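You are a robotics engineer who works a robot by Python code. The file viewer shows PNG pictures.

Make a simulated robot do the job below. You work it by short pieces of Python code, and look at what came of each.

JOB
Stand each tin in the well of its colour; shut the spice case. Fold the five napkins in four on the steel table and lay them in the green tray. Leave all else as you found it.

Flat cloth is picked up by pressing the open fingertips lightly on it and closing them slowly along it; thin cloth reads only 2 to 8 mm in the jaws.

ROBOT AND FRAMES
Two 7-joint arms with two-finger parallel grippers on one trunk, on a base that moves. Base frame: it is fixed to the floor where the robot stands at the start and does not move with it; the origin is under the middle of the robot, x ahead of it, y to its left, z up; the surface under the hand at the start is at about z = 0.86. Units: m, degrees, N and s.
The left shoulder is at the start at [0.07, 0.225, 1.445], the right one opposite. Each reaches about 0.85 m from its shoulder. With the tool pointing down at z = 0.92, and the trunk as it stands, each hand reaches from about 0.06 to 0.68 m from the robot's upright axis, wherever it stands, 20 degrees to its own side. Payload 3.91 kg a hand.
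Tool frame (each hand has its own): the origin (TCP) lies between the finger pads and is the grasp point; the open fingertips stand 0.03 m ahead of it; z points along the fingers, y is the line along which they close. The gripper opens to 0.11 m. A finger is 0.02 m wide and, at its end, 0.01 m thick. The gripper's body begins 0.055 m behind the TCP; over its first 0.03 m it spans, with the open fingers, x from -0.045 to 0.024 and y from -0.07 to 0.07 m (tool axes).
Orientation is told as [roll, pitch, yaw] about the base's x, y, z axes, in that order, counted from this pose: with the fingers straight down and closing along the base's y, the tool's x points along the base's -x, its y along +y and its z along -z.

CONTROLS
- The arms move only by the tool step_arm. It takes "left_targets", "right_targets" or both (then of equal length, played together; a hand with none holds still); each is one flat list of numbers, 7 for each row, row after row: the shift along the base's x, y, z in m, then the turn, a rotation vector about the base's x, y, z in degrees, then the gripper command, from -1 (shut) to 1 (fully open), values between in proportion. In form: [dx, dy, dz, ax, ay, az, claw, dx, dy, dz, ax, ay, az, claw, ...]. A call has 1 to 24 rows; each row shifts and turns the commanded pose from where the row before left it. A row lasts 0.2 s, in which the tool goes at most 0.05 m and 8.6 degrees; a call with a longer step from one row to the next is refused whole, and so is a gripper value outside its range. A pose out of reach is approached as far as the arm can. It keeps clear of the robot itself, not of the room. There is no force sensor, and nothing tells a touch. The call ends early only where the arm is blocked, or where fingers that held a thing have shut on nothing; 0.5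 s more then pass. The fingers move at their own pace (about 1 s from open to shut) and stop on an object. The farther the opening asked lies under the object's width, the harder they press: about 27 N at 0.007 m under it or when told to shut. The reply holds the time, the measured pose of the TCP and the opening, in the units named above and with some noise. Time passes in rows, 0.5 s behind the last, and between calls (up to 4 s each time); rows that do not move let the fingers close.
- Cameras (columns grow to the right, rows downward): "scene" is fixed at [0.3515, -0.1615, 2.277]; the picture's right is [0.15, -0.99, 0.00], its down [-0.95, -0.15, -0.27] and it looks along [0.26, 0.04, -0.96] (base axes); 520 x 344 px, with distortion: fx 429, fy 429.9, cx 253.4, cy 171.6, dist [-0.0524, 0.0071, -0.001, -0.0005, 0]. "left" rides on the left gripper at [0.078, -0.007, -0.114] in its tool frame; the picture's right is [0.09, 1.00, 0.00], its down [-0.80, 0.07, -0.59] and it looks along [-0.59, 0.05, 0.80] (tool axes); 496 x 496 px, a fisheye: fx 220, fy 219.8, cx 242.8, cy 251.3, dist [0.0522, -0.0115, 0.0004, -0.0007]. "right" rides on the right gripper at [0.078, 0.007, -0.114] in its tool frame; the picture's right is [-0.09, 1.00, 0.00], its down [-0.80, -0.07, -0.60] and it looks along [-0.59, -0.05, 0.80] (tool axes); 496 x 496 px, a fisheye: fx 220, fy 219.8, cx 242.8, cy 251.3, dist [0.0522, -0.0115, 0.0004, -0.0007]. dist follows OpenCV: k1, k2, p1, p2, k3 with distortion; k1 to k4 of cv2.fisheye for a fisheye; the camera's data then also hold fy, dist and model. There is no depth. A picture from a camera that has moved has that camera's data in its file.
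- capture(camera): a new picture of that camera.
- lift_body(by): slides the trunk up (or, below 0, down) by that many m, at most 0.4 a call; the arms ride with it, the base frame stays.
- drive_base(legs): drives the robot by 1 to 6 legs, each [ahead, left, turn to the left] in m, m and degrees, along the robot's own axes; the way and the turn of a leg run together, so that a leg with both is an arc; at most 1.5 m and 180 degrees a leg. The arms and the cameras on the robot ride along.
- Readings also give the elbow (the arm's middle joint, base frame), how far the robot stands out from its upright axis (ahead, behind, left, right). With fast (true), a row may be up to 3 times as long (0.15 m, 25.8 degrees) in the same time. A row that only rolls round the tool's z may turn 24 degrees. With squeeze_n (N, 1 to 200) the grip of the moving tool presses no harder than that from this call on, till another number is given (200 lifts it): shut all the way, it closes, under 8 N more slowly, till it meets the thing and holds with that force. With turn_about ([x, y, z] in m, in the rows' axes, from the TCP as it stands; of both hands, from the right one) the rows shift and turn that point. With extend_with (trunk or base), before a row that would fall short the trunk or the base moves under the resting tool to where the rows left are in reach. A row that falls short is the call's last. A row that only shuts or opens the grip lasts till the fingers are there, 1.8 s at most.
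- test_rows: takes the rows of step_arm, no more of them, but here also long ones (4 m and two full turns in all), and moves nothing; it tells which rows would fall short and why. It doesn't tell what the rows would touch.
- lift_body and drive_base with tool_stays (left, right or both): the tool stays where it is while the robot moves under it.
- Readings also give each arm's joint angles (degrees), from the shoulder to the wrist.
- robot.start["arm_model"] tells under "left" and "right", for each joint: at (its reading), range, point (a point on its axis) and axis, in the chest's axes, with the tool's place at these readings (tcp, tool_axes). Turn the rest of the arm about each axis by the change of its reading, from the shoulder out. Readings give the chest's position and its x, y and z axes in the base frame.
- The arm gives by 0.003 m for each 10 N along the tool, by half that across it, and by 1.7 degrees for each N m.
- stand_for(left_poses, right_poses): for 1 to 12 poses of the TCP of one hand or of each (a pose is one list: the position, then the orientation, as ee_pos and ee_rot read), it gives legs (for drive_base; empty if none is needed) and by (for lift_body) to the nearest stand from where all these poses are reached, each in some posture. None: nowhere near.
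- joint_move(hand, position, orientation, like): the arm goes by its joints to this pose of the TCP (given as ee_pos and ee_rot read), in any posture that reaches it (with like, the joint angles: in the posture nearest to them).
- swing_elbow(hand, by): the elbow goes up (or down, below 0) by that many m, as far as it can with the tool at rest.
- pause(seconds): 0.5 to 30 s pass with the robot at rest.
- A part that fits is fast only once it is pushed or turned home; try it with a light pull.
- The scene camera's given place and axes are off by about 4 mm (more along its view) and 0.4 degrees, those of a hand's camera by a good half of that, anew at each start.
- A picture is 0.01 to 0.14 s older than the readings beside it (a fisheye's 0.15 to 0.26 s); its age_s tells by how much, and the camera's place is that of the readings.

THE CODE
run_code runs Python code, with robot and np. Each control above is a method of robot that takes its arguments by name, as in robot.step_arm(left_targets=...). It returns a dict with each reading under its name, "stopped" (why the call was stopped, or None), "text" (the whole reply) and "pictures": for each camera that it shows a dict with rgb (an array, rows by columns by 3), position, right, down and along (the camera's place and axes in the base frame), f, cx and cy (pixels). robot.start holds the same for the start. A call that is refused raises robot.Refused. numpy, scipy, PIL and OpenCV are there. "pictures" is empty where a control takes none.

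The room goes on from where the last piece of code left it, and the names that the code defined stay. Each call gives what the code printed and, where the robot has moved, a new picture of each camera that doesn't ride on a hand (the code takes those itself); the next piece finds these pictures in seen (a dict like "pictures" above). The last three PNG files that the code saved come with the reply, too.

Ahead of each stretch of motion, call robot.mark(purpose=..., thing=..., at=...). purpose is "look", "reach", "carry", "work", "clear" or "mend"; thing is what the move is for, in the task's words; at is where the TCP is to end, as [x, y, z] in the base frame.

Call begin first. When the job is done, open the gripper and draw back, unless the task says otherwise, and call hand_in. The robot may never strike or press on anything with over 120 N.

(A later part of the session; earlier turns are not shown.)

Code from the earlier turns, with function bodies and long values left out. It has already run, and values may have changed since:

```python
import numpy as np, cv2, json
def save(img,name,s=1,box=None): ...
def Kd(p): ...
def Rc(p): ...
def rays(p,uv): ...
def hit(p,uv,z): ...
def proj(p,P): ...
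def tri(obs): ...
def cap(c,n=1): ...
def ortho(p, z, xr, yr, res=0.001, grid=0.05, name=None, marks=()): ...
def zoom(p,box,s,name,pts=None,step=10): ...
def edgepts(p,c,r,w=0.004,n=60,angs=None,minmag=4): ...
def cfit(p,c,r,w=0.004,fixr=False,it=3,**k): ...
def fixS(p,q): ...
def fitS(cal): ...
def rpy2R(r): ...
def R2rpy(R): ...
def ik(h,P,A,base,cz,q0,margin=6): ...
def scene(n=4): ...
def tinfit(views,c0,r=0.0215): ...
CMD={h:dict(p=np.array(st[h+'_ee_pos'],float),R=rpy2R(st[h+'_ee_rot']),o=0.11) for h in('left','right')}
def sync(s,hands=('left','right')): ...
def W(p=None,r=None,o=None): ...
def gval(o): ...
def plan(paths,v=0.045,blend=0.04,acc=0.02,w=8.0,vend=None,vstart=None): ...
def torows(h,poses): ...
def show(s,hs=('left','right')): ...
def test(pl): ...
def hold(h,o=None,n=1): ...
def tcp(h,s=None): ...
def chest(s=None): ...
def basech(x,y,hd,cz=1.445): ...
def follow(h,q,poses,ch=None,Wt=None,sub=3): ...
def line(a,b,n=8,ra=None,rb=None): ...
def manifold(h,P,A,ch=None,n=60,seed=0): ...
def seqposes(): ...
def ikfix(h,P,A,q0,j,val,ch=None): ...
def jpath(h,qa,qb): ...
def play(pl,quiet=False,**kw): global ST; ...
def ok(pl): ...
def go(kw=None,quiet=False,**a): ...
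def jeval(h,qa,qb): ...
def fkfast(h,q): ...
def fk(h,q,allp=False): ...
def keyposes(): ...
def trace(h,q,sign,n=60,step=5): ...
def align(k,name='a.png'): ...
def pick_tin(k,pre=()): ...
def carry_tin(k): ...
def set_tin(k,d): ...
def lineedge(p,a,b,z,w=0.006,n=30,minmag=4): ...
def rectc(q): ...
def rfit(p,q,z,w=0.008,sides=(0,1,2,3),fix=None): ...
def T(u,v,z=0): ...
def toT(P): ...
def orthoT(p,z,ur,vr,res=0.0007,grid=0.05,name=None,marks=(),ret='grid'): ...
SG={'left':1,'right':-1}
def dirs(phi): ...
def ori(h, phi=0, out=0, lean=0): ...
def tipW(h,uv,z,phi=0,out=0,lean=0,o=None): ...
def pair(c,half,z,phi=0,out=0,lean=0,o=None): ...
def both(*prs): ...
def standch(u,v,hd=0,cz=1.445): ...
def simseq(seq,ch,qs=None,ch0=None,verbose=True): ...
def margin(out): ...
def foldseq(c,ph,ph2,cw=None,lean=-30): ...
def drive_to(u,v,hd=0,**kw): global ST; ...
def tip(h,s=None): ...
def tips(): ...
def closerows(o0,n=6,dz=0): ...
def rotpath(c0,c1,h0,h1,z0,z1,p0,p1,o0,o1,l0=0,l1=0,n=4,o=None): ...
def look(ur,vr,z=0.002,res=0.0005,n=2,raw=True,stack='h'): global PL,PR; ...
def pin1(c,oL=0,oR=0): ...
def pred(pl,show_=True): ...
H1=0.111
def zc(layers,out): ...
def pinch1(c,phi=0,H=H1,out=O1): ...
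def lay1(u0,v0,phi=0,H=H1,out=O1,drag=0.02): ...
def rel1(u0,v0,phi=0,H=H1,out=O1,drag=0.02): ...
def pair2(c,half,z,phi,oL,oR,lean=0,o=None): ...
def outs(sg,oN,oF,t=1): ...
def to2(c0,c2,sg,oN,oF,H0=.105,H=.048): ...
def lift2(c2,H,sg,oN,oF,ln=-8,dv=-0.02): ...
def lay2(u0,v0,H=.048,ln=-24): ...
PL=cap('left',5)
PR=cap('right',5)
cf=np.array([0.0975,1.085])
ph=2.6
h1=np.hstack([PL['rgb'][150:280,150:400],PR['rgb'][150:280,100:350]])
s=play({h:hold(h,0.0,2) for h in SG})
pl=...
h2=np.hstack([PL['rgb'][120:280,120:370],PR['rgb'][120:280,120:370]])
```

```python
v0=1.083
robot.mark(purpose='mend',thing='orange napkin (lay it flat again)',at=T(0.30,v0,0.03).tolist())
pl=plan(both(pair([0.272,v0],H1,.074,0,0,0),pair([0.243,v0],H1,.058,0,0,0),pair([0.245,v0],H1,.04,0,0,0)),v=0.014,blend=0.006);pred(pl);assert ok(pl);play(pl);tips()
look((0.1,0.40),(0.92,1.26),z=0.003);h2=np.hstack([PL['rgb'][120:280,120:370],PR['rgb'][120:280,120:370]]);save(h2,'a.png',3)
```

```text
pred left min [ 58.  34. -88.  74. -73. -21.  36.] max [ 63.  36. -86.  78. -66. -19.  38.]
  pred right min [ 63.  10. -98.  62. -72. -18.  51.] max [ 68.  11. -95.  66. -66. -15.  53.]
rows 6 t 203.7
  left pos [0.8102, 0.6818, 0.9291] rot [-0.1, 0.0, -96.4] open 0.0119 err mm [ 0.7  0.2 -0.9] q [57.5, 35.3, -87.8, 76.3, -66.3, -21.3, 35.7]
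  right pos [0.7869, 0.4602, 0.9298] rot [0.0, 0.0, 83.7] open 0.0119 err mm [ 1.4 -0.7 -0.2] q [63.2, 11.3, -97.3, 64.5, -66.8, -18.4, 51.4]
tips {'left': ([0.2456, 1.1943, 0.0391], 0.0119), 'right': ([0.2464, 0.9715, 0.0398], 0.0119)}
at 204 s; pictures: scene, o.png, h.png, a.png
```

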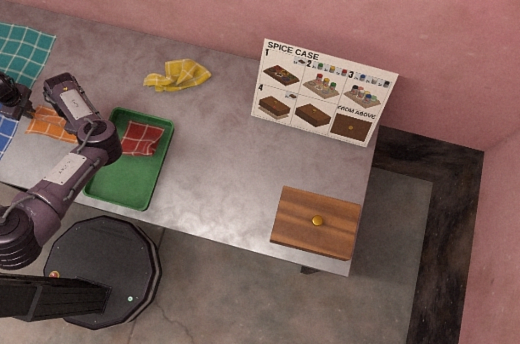

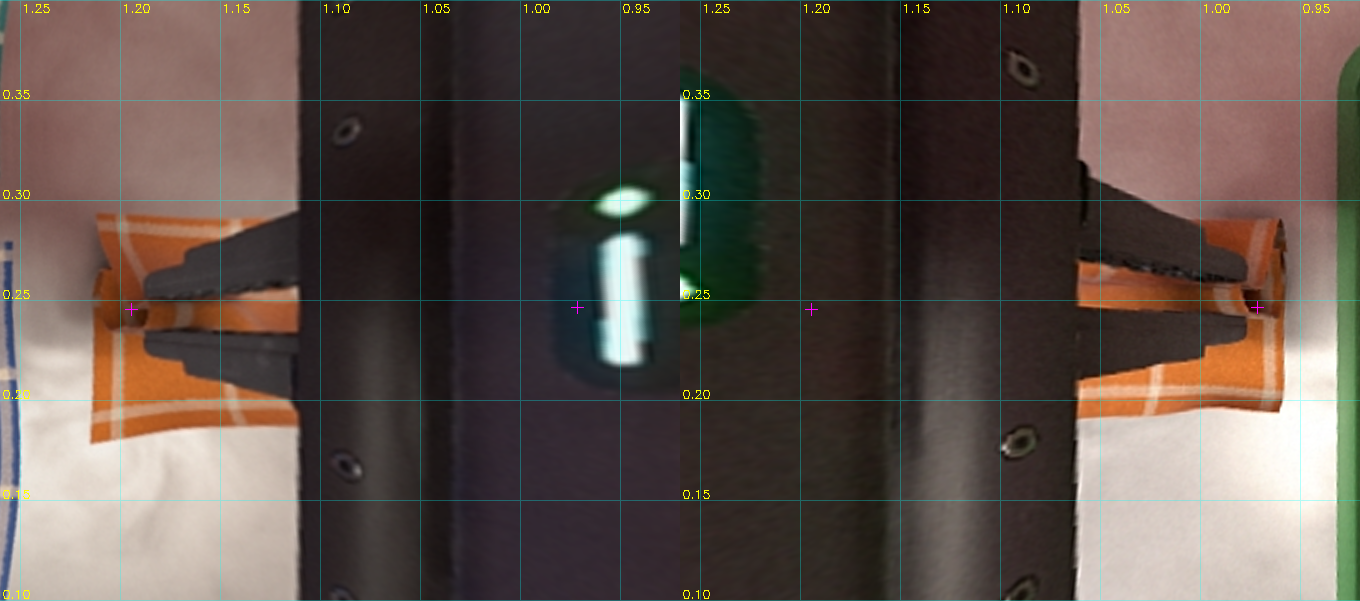

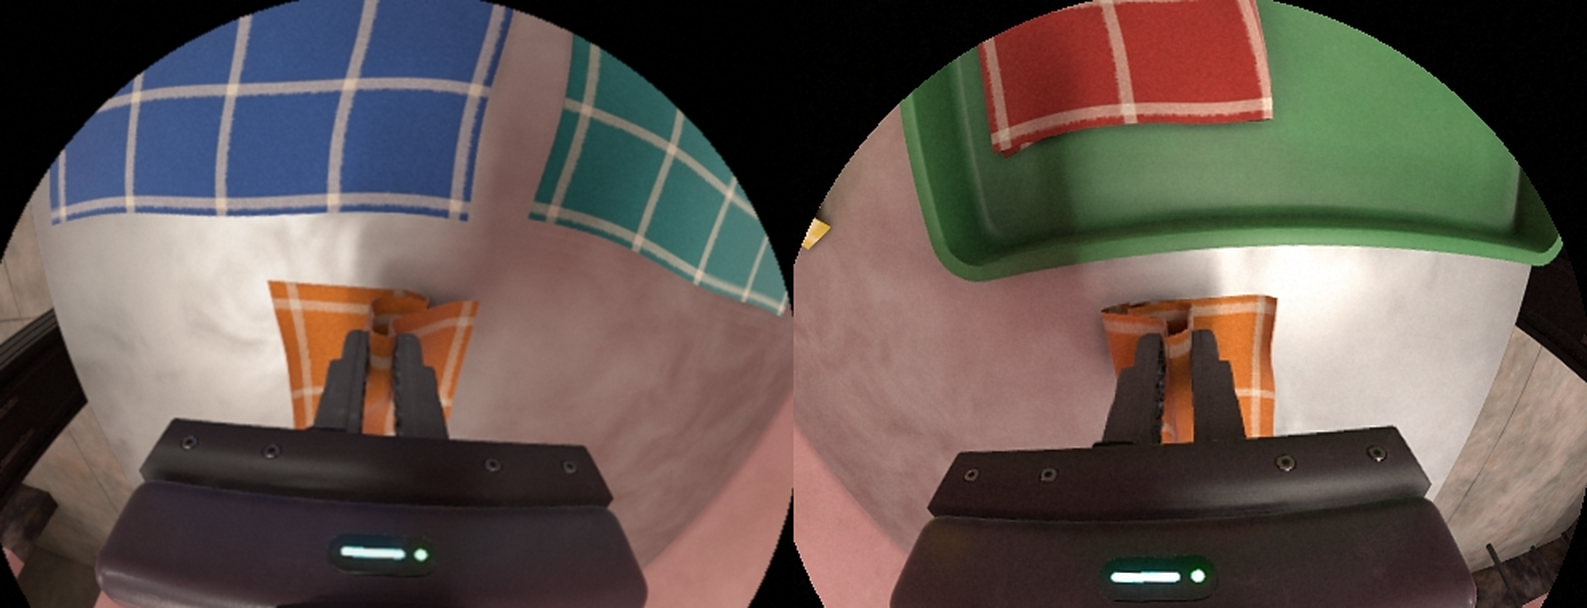

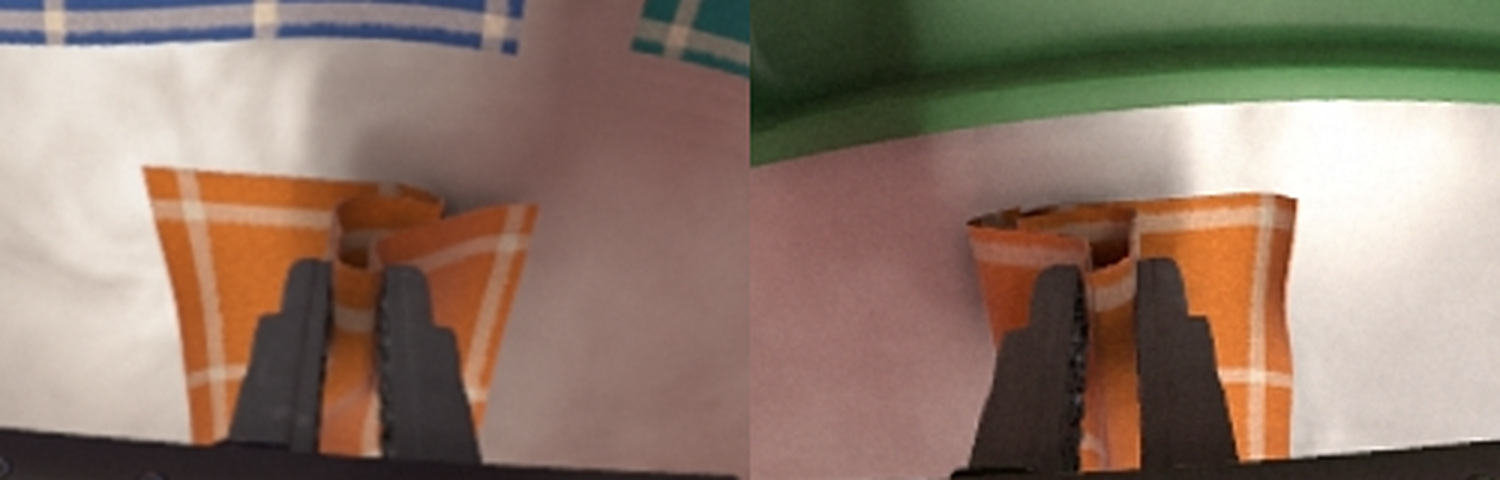

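```python
go(**both(pair([0.29,v0],H1,.018,0,0,0)),v=0.018,quiet=True)
play({h:hold(h,0.045,1) for h in SG},quiet=True,squeeze_n=25)
go(**both(pair([0.29,v0],H1,.06,0,0,0),pair([0.228,1.086],H1,.055,2,0,0,0.05),pair([0.222,1.086],H1,.03,2,0,0,0.05)),v=0.025,blend=0.02);tips()
look((0.12,0.42),(0.92,1.26),z=0.003);h2=np.hstack([PL['rgb'][120:280,140:390],PR['rgb'][120:280,100:350]]);save(h2,'a.png',3)
```

```text
rows 7 t 208.6
  left pos [0.7838, 0.6874, 0.9204] rot [0.1, -0.1, -94.4] open 0.0497 err mm [0.7 0.  0.4] q [55.0, 38.4, -88.3, 81.7, -64.3, -23.6, 39.2]
  right pos [0.7675, 0.4663, 0.9203] rot [-0.1, 0.1, 85.9] open 0.0499 err mm [0.6 0.3 0.3] q [62.0, 11.8, -98.8, 67.6, -65.5, -20.1, 51.6]
tips {'left': ([0.2189, 1.197, 0.0304], 0.0497), 'right': ([0.2265, 0.9754, 0.0303], 0.0499)}
at 209 s; pictures: scene, o.png, h.png, a.png
```

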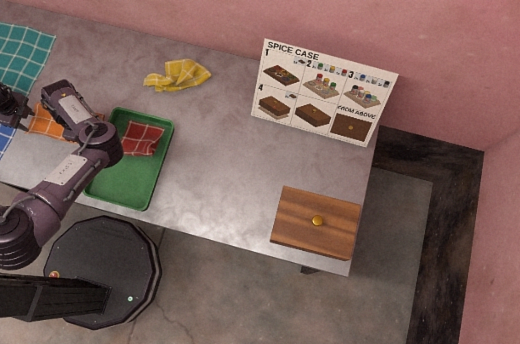

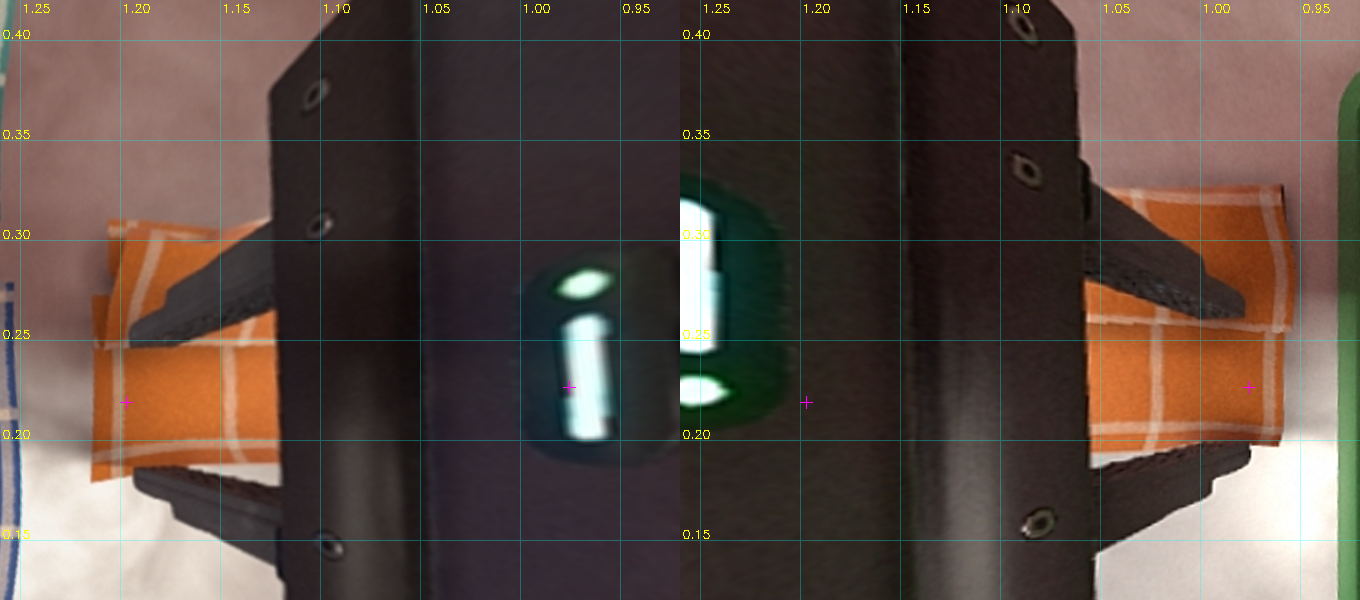

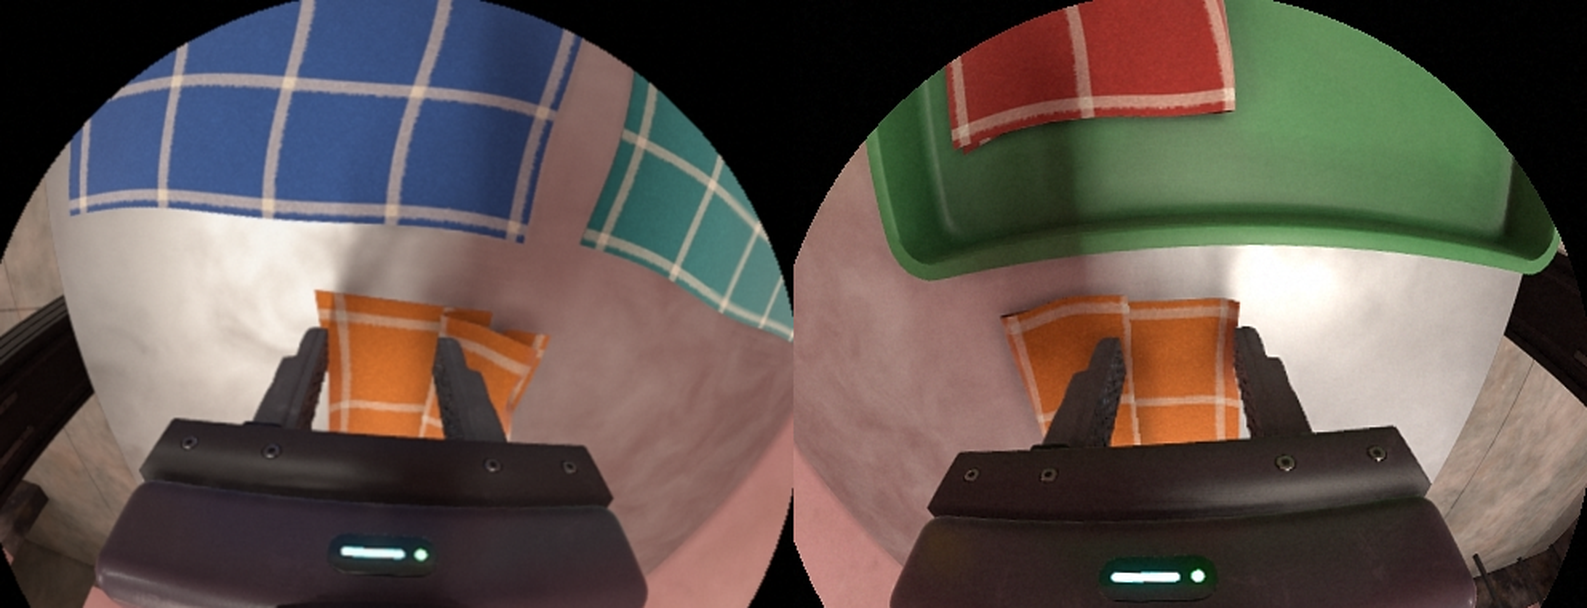

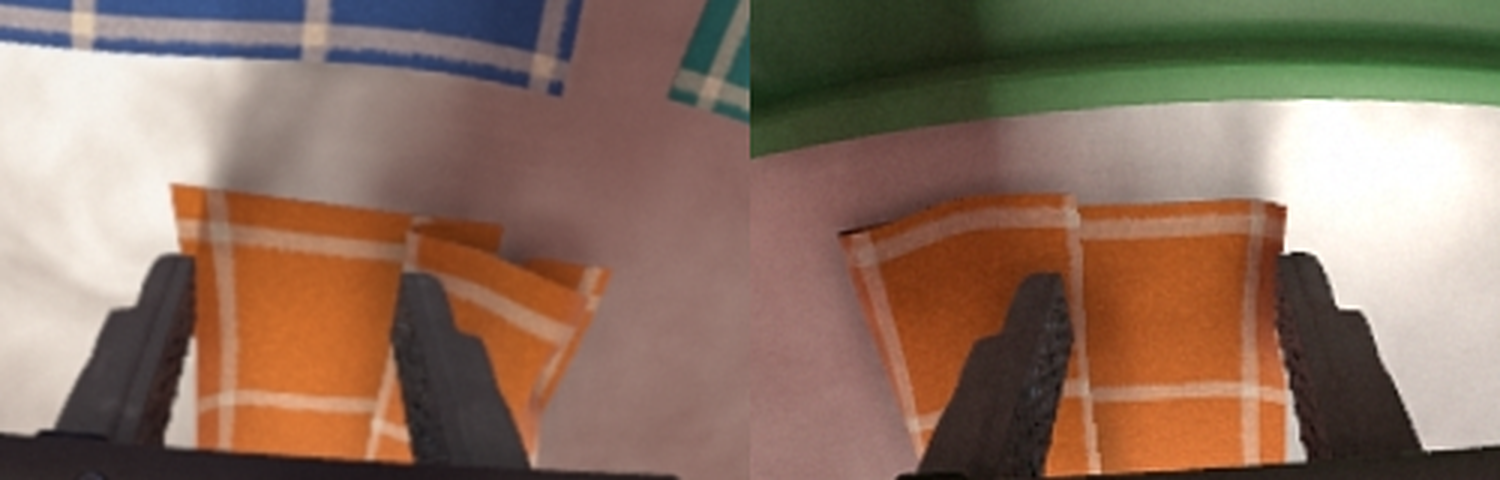

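```python
cn=np.array([0.2145,1.085]);ph=3.0
go(**both(pair(cn,H1,.014,ph,0,0,0.039),pair(cn,H1,.012,ph,0,0,0.039),pair(cn,H1,-0.0008,ph,0,0)),v=0.006,blend=0.003,quiet=True)
look((0.12,0.42),(0.92,1.26),z=0.003,raw=False);h1=np.hstack([PL['rgb'][150:280,140:390],PR['rgb'][150:280,100:350]])
play(closerows(0.039,5),squeeze_n=25);tips()
look((0.12,0.42),(0.92,1.26),z=0.003,raw=False);h2=np.hstack([PL['rgb'][150:280,140:390],PR['rgb'][150:280,100:350]]);save(np.vstack([h1,h2]),'a.png',3)
```

```text
rows 6 t 213.8
  left pos [0.7744, 0.6862, 0.8916] rot [0.2, -0.1, -93.2] open 0.002 err mm [ 0.8 -1.1  2.4] q [52.1, 36.8, -89.3, 78.3, -60.1, -24.3, 37.6]
  right pos [0.7618, 0.4656, 0.8915] rot [-0.1, 0.0, 86.9] open 0.0022 err mm [ 0.6 -0.1  2.3] q [59.4, 10.3, -100.5, 63.2, -61.5, -19.8, 47.6]
tips {'left': ([0.2097, 1.1948, 0.0016], 0.002), 'right': ([0.2209, 0.9742, 0.0015], 0.0022)}
at 214 s; pictures: scene, o.png, a.png
```

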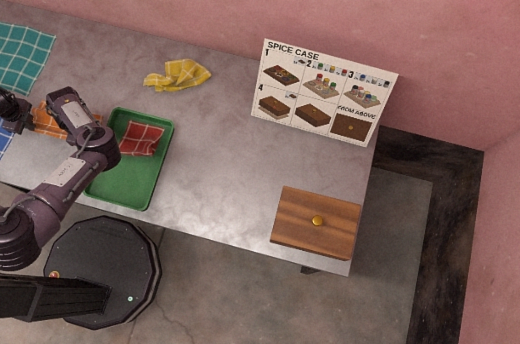

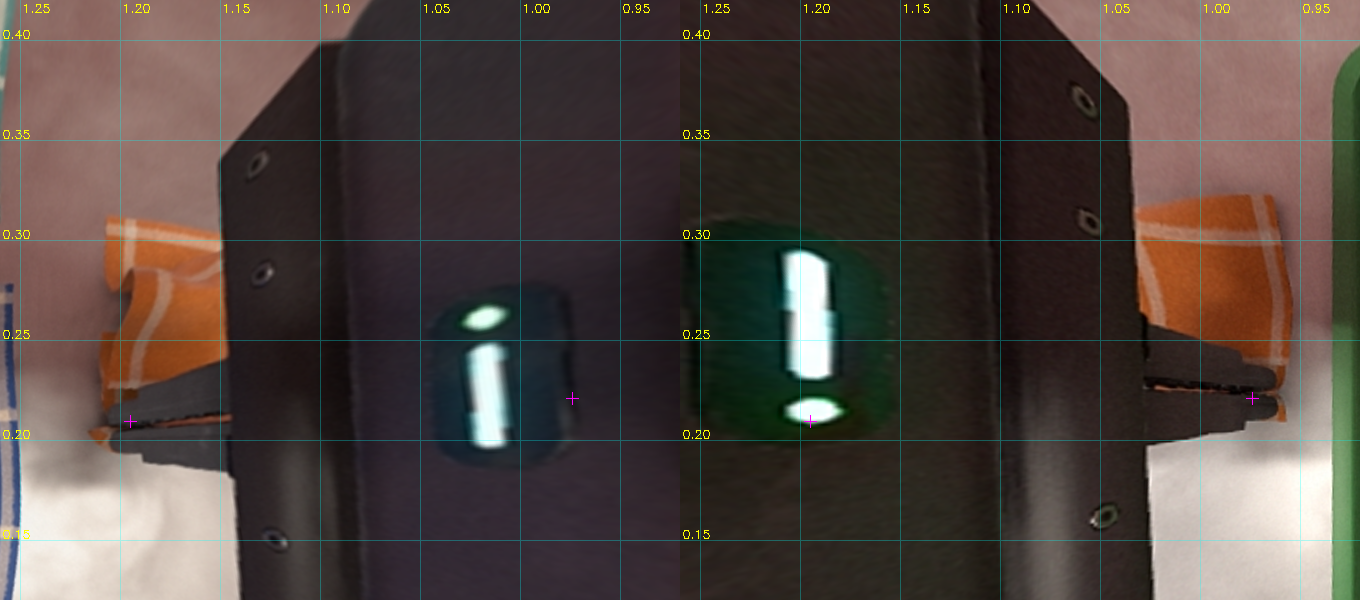

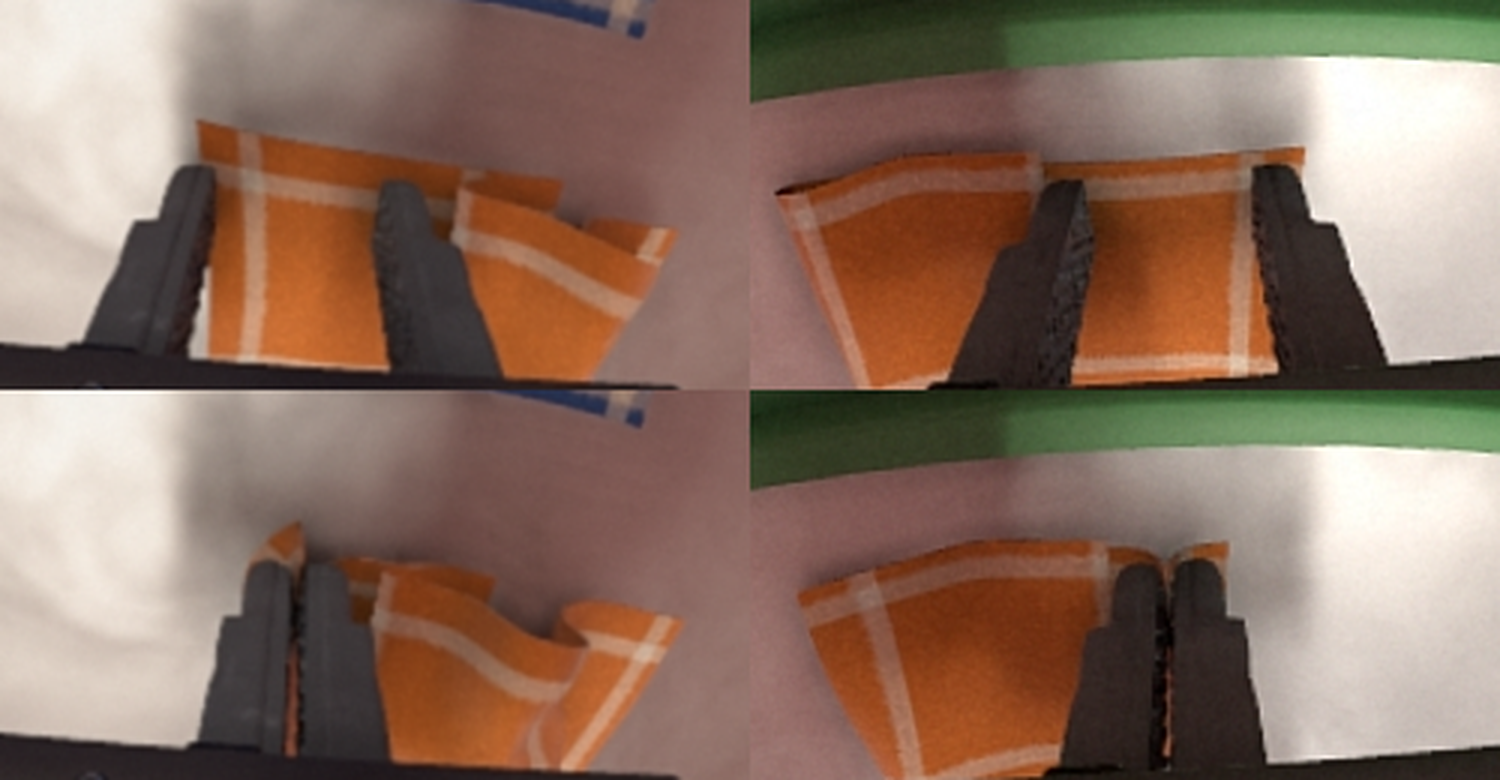

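```python
v0=1.085
for ln in(-15,-22,-30):
    pl=plan(both(pair([0.23,v0],H1,.07,2,0,ln*.4),pair([0.30,v0],H1+0.001,.17,0,0,ln*.9),pair([0.35,v0],H1+0.001,.228,0,0,ln)),v=0.028);m=pred(pl);print(ln,m)
    if m>4 and ok(pl): break
play(pl);tips();LN=ln
look((0.2,0.45),(0.92,1.26),z=0.003);h2=np.hstack([PL['rgb'][100:280,120:370],PR['rgb'][100:280,120:370]]);save(h2,'a.png',3)
```

```text
pred left min [ 53.  38. -89.  80. -78. -28.  38.] max [ 74.  43. -79.  93. -61. -23.  43.]
  pred right min [  61.   11. -100.   65.  -78.  -26.   49.] max [ 81.  17. -89.  81. -62. -21.  60.]
-15 5.912191357781751
rows 11 t 216.4
  left pos [0.9074, 0.6738, 1.1174] rot [14.8, -0.2, -96.4] open 0.002 err mm [ 0.9 -0.2  0.4] q [79.7, 40.5, -87.2, 88.1, -74.9, -18.4, 44.4]
  right pos [0.8826, 0.4518, 1.1181] rot [-14.8, 0.0, 83.8] open 0.0022 err mm [0.3 0.5 1.1] q [86.2, 15.0, -96.6, 77.1, -74.5, -15.2, 61.2]
tips {'left': ([0.3508, 1.1967, 0.2284], 0.002), 'right': ([0.3501, 0.9735, 0.2291], 0.0022)}
at 219 s; pictures: scene, o.png, h.png, a.png
```

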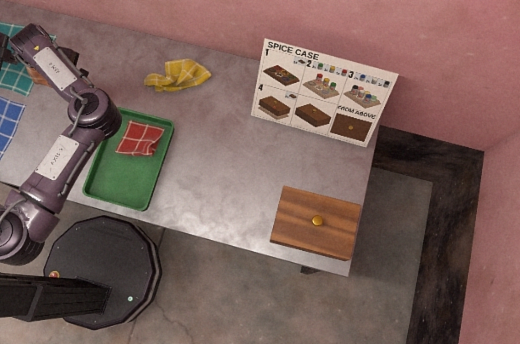

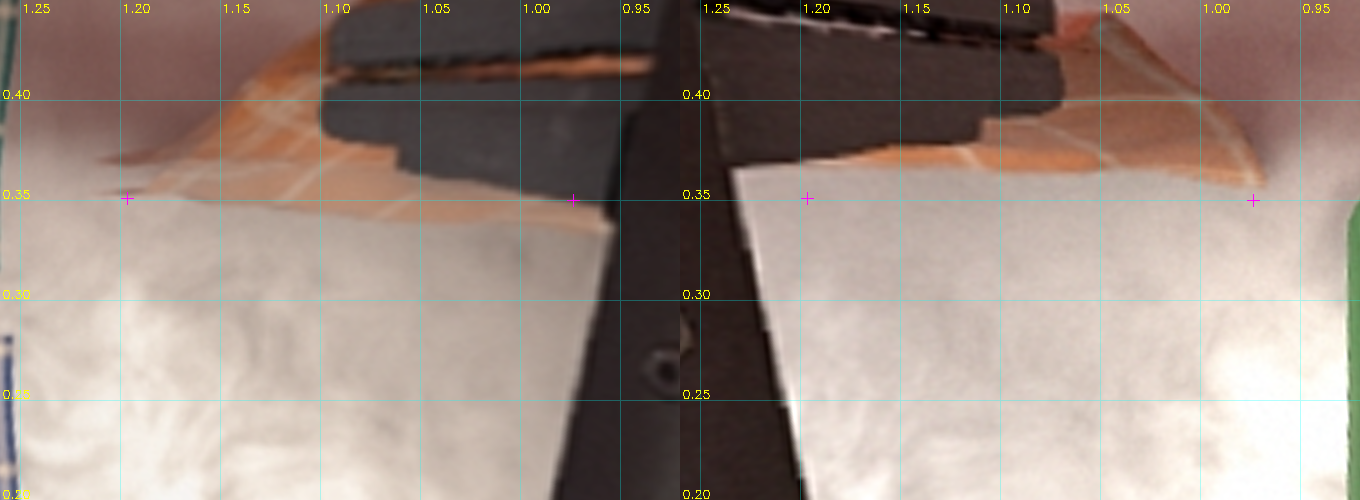

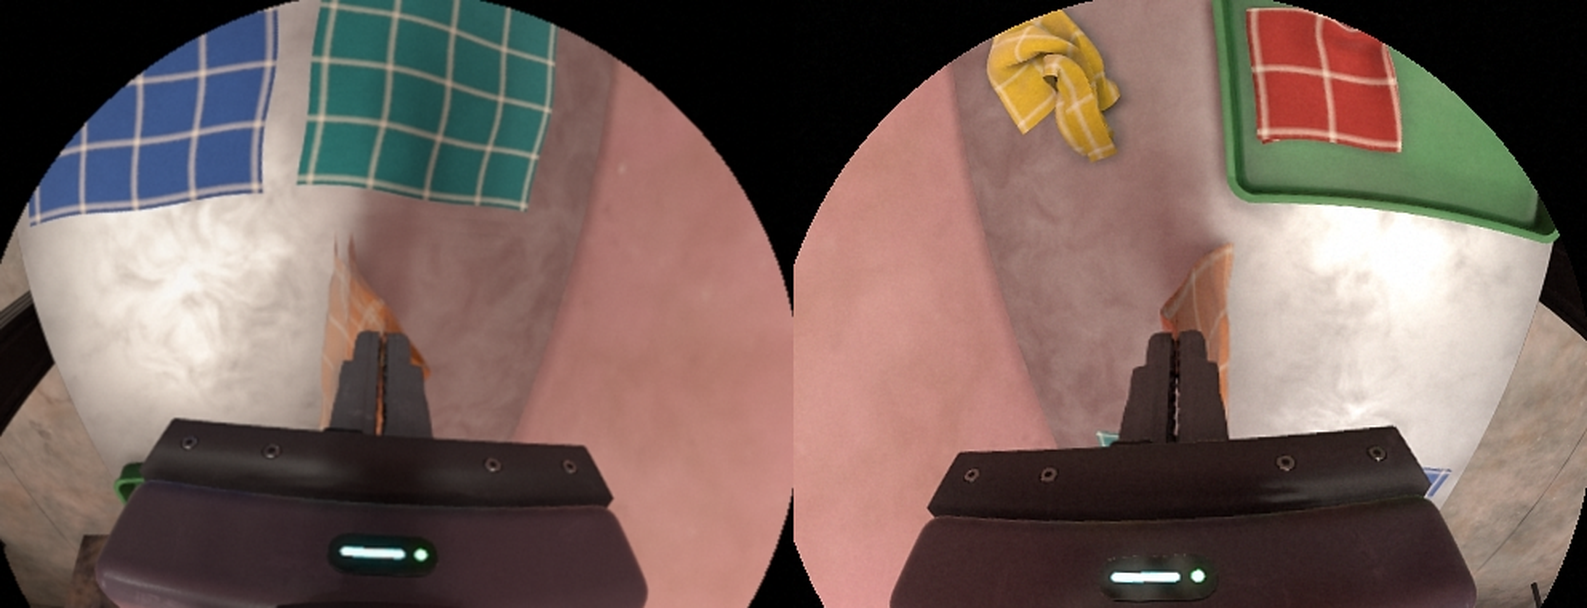

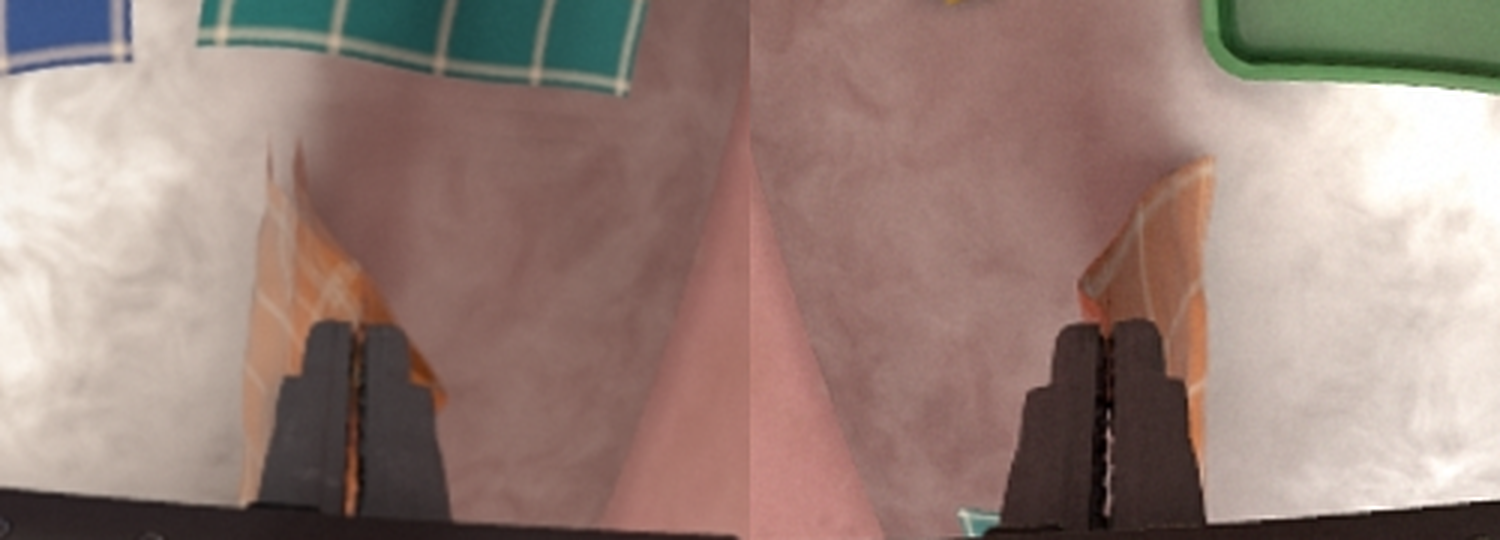

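```python
Hh=H1+0.001
pl=plan(both(pair([0.31,v0],Hh,.214,0,0,-17),pair([0.25,v0],Hh,.197,0,0,-20),pair([0.18,v0],Hh,.148,0,0,-20),pair([0.125,v0],Hh,.07,0,0,-12),pair([0.097,v0],Hh,.02,0,0,-2),pair([0.085,v0],Hh,-0.0003,0,0,0)),v=0.028,blend=0.02);print(pred(pl));assert ok(pl);play(pl);tips()
look((0.03,0.36),(0.92,1.26),z=0.002,raw=False);h1=np.hstack([PL['rgb'][150:280,170:420],PR['rgb'][150:280,70:320]])
play({h:[(CMD[h]['p'],CMD[h]['R'],o) for o in(0.015,0.024,0.033,0.042,0.042)] for h in SG},quiet=True)
go(**both(pair([0.088,v0],Hh,.03,0,0,0),pair([0.18,v0],Hh,.035,0,0,0,0.05)),v=0.025,blend=0.015);tips()
look((0.03,0.36),(0.92,1.26),z=0.002);h2=np.hstack([PL['rgb'][150:280,120:370],PR['rgb'][150:280,120:370]]);save(np.vstack([h1,h2]),'a.png',3)
```

```text
pred left min [  52.   42. -104.   92.  -74.  -42.   45.] max [ 78.  57. -88. 120. -51. -20.  54.]
  pred right min [  60.   16. -113.   81.  -74.  -39.   63.] max [ 85.  21. -97. 107. -58. -17.  86.]
9.644452572804497
rows 14 t 222.6
  left pos [0.6502, 0.7011, 0.8918] rot [0.3, -0.2, -96.3] open 0.002 err mm [-0.6 -0.7  2.1] q [51.6, 47.8, -102.9, 102.0, -51.1, -32.6, 45.1]
  right pos [0.6258, 0.4796, 0.8921] rot [-0.4, 0.0, 83.9] open 0.0022 err mm [-0.8  0.5  2.4] q [60.7, 15.9, -114.0, 90.7, -57.4, -29.0, 72.6]
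tips {'left': ([0.0847, 1.1961, 0.0018], 0.002), 'right': ([0.0844, 0.9734, 0.0021], 0.0022)}
rows 6 t 226.4
  left pos [0.7456, 0.6921, 0.925] rot [-0.1, -0.1, -96.0] open 0.0506 err mm [0.4 0.5 0. ] q [59.5, 42.4, -97.8, 91.4, -60.9, -22.8, 44.7]
  right pos [0.7226, 0.4696, 0.9255] rot [0.1, -0.1, 84.0] open 0.0488 err mm [1.6 0.7 0.5] q [67.4, 14.1, -109.3, 80.3, -61.6, -17.5, 65.5]
tips {'left': ([0.1803, 1.1975, 0.035], 0.0506), 'right': ([0.1814, 0.9739, 0.0355], 0.0488)}
at 226 s; pictures: scene, o.png, h.png, a.png
```

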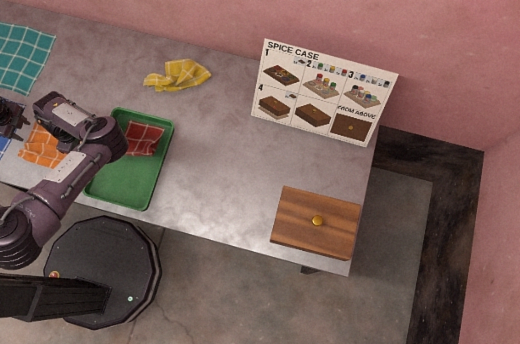

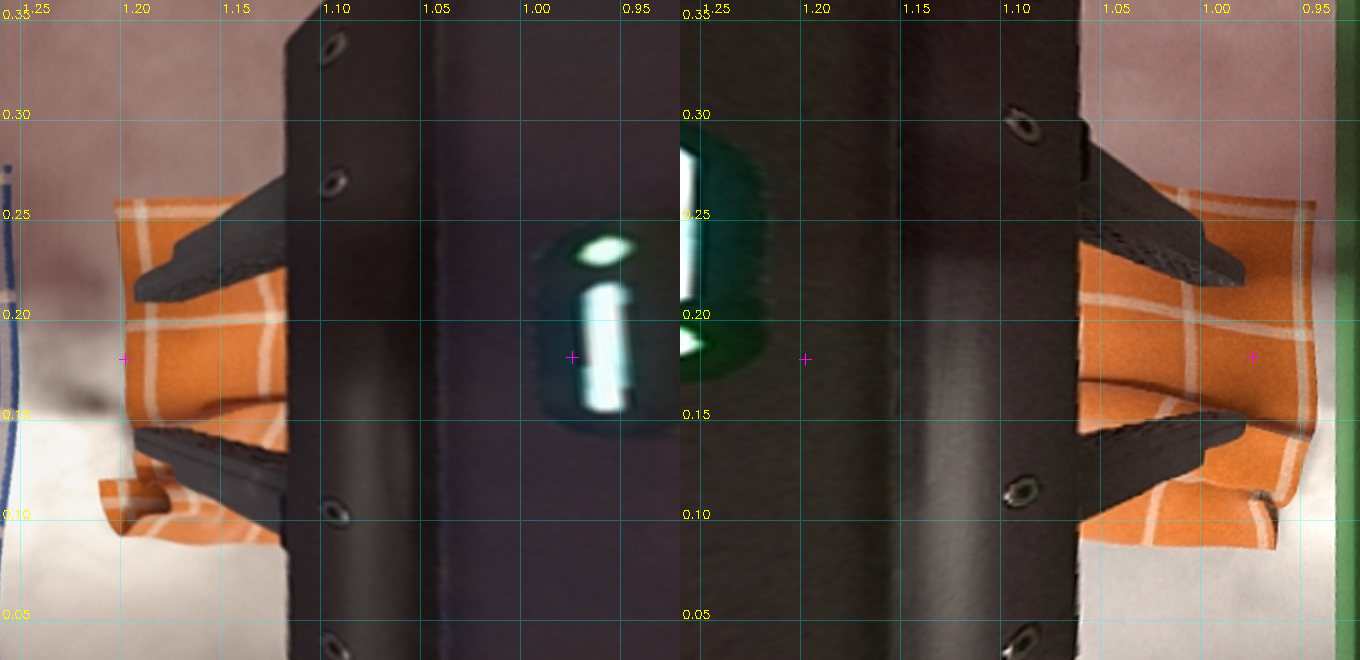

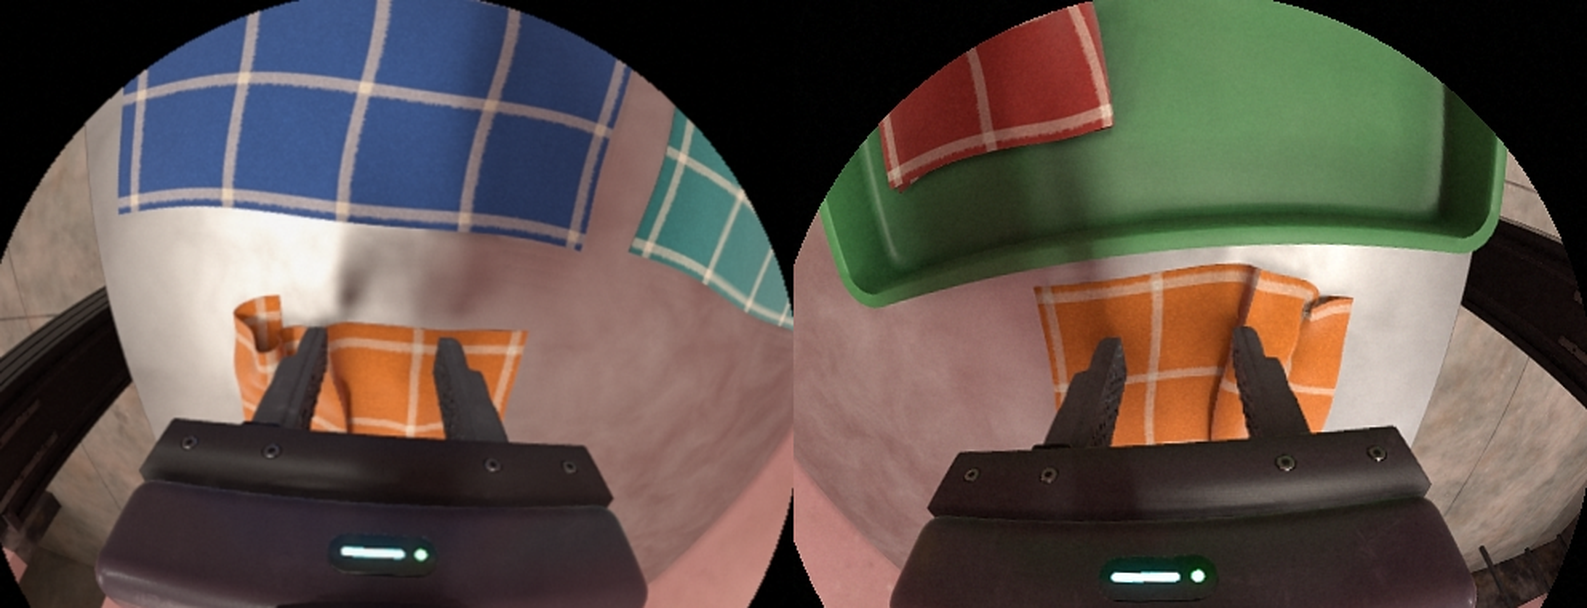

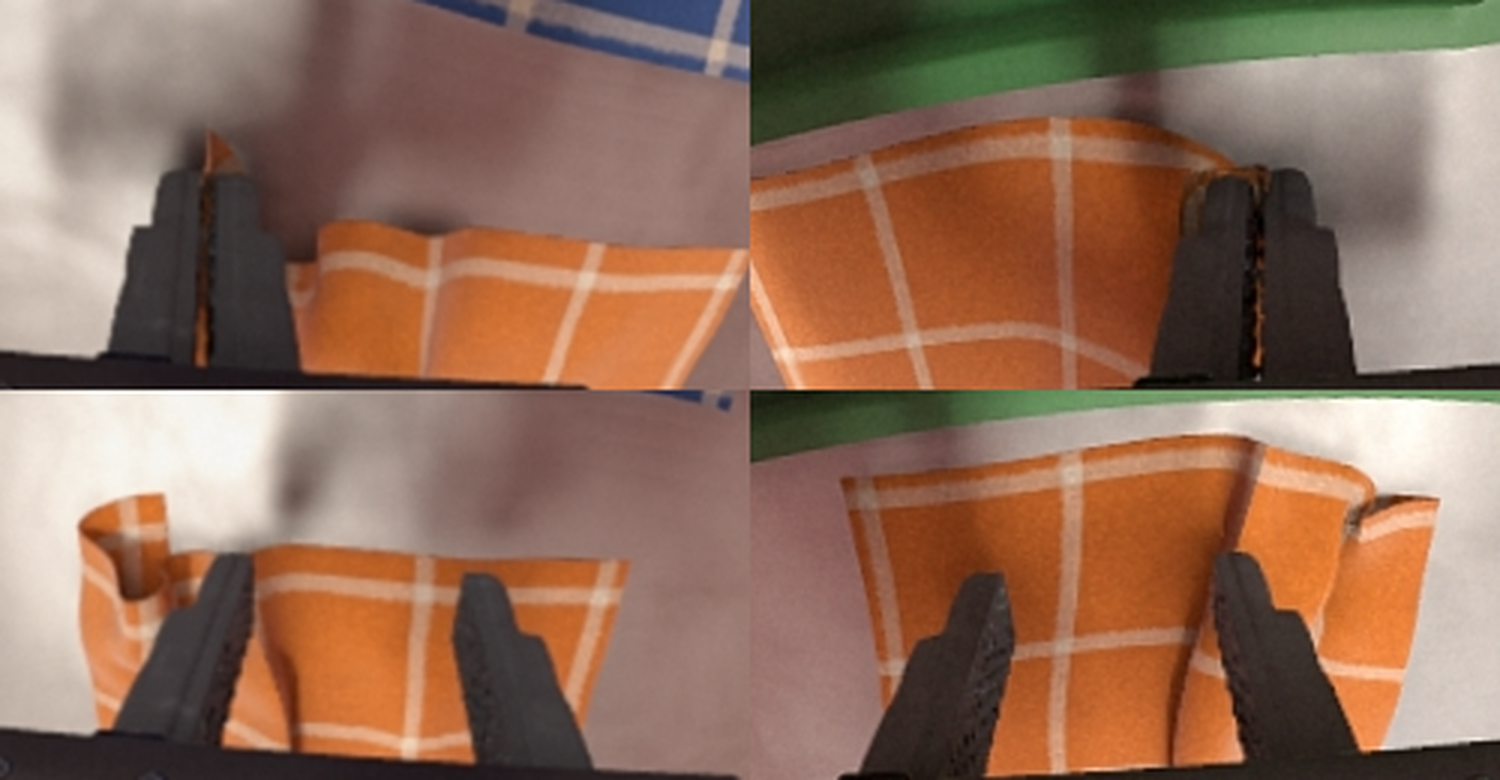

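```python
S9=scene(6);PL=cap('left',5);PR=cap('right',5)
save(np.hstack([PL['rgb'][170:290,130:260],PR['rgb'][150:270,230:360]]),'a.png',6);orthoT(S9,0.004,(0.05,0.3),(0.92,1.26),0.0004,name='o.png');
```

```text
at 226 s; pictures: a.png, o.png
```

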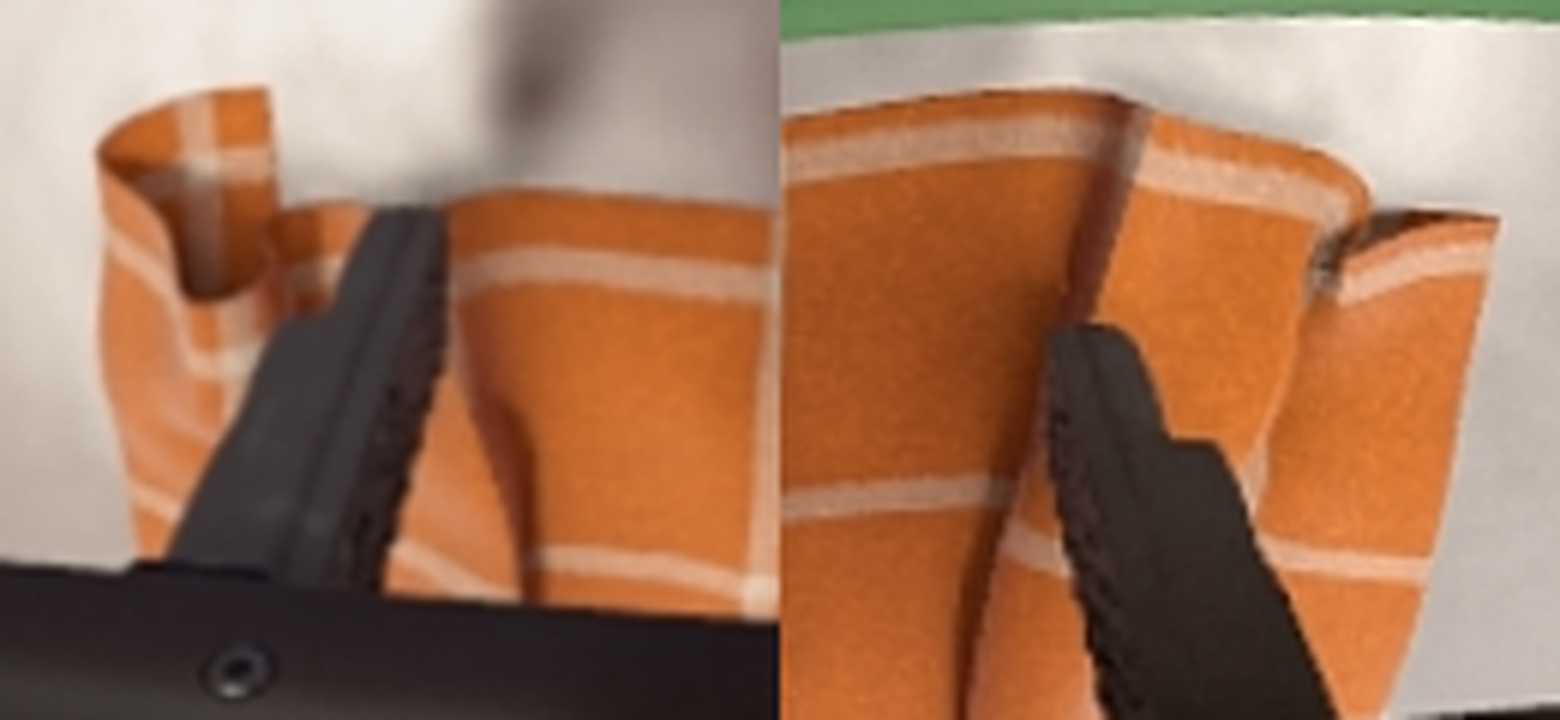

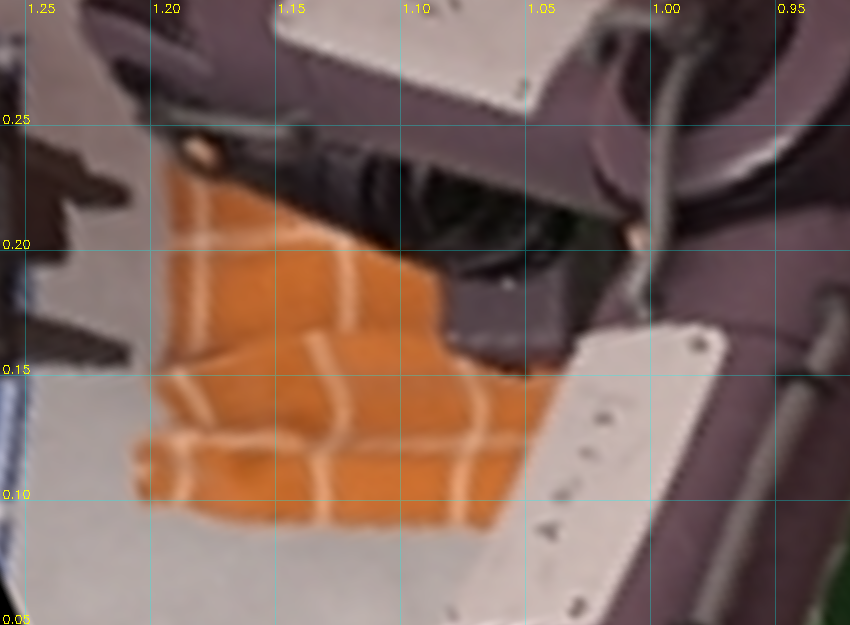

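```python
cn=np.array([0.2265,1.0715]);ph=0.5
robot.mark(purpose='mend',thing='orange napkin (lay it flat again)',at=T(*cn,0.03).tolist())
go(**both(pair(cn,H1,.02,ph,0,0,0.046),pair(cn,H1,-0.0008,ph,0,0)),v=0.016,blend=0.01,quiet=True)
look((0.05,0.32),(0.92,1.26),z=0.003,raw=False);h1=np.hstack([PL['rgb'][150:280,100:350],PR['rgb'][150:280,140:390]])
play(closerows(0.046,5),squeeze_n=25);tips()
look((0.05,0.32),(0.92,1.26),z=0.003,raw=False);h2=np.hstack([PL['rgb'][150:280,100:350],PR['rgb'][150:280,140:390]]);save(np.vstack([h1,h2]),'a.png',3)
v0=1.085
for ln in(-10,-16,-22):
    upp=[pair([0.16,1.078],H1,.10,0,0,ln*.6),pair([0.10,v0],H1,.205,0,0,ln)];dnp=[pair([0.335,v0],H1,.016,0,0,-6)]
    pl=plan(both(*upp,*dnp),v=0.028,blend=0.005);print(ln,pred(pl),ok(pl))
```

```text
rows 6 t 236.2
  left pos [0.7898, 0.672, 0.8916] rot [0.2, -0.3, -95.7] open 0.0036 err mm [ 0.9 -0.2  2.4] q [58.2, 32.7, -97.4, 74.6, -57.9, -18.9, 38.5]
  right pos [0.7678, 0.4519, 0.8915] rot [-0.1, 0.1, 84.5] open 0.0022 err mm [0.9 0.6 2.3] q [65.1, 9.9, -110.5, 64.2, -57.3, -12.1, 54.8]
tips {'left': ([0.2265, 1.1822, 0.0016], 0.0036), 'right': ([0.2284, 0.9611, 0.0015], 0.0022)}
  pred left min [ 59.  23. -97.  51. -80. -31.  26.] max [ 69.  59. -91. 133. -55. -12.  72.]
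  pred right min [  65.   -5. -110.   33.  -85.  -27.   42.] max [  79.   21. -100.  119.  -55.   -3.  101.]
-10 -0.8645371985671204 True
  pred left min [ 59.  23. -97.  51. -77. -38.  26.] max [ 68.  61. -93. 137. -55. -12.  72.]
  pred right min [  65.   -4. -110.   33.  -87.  -33.   41.] max [  79.   21. -102.  122.  -56.   -4.  107.]
-16 -2.970663540043418 True
  pred left min [ 58.  23. -97.  51. -73. -47.  26.] max [ 66.  63. -94. 139. -55. -12.  70.]
  pred right min [  65.   -4. -110.   32.  -91.  -40.   41.] max [  78.   20. -104.  123.  -56.   -4.  114.]
-22 -6.6831614988771975 True
at 236 s; pictures: scene, o.png, a.png
```

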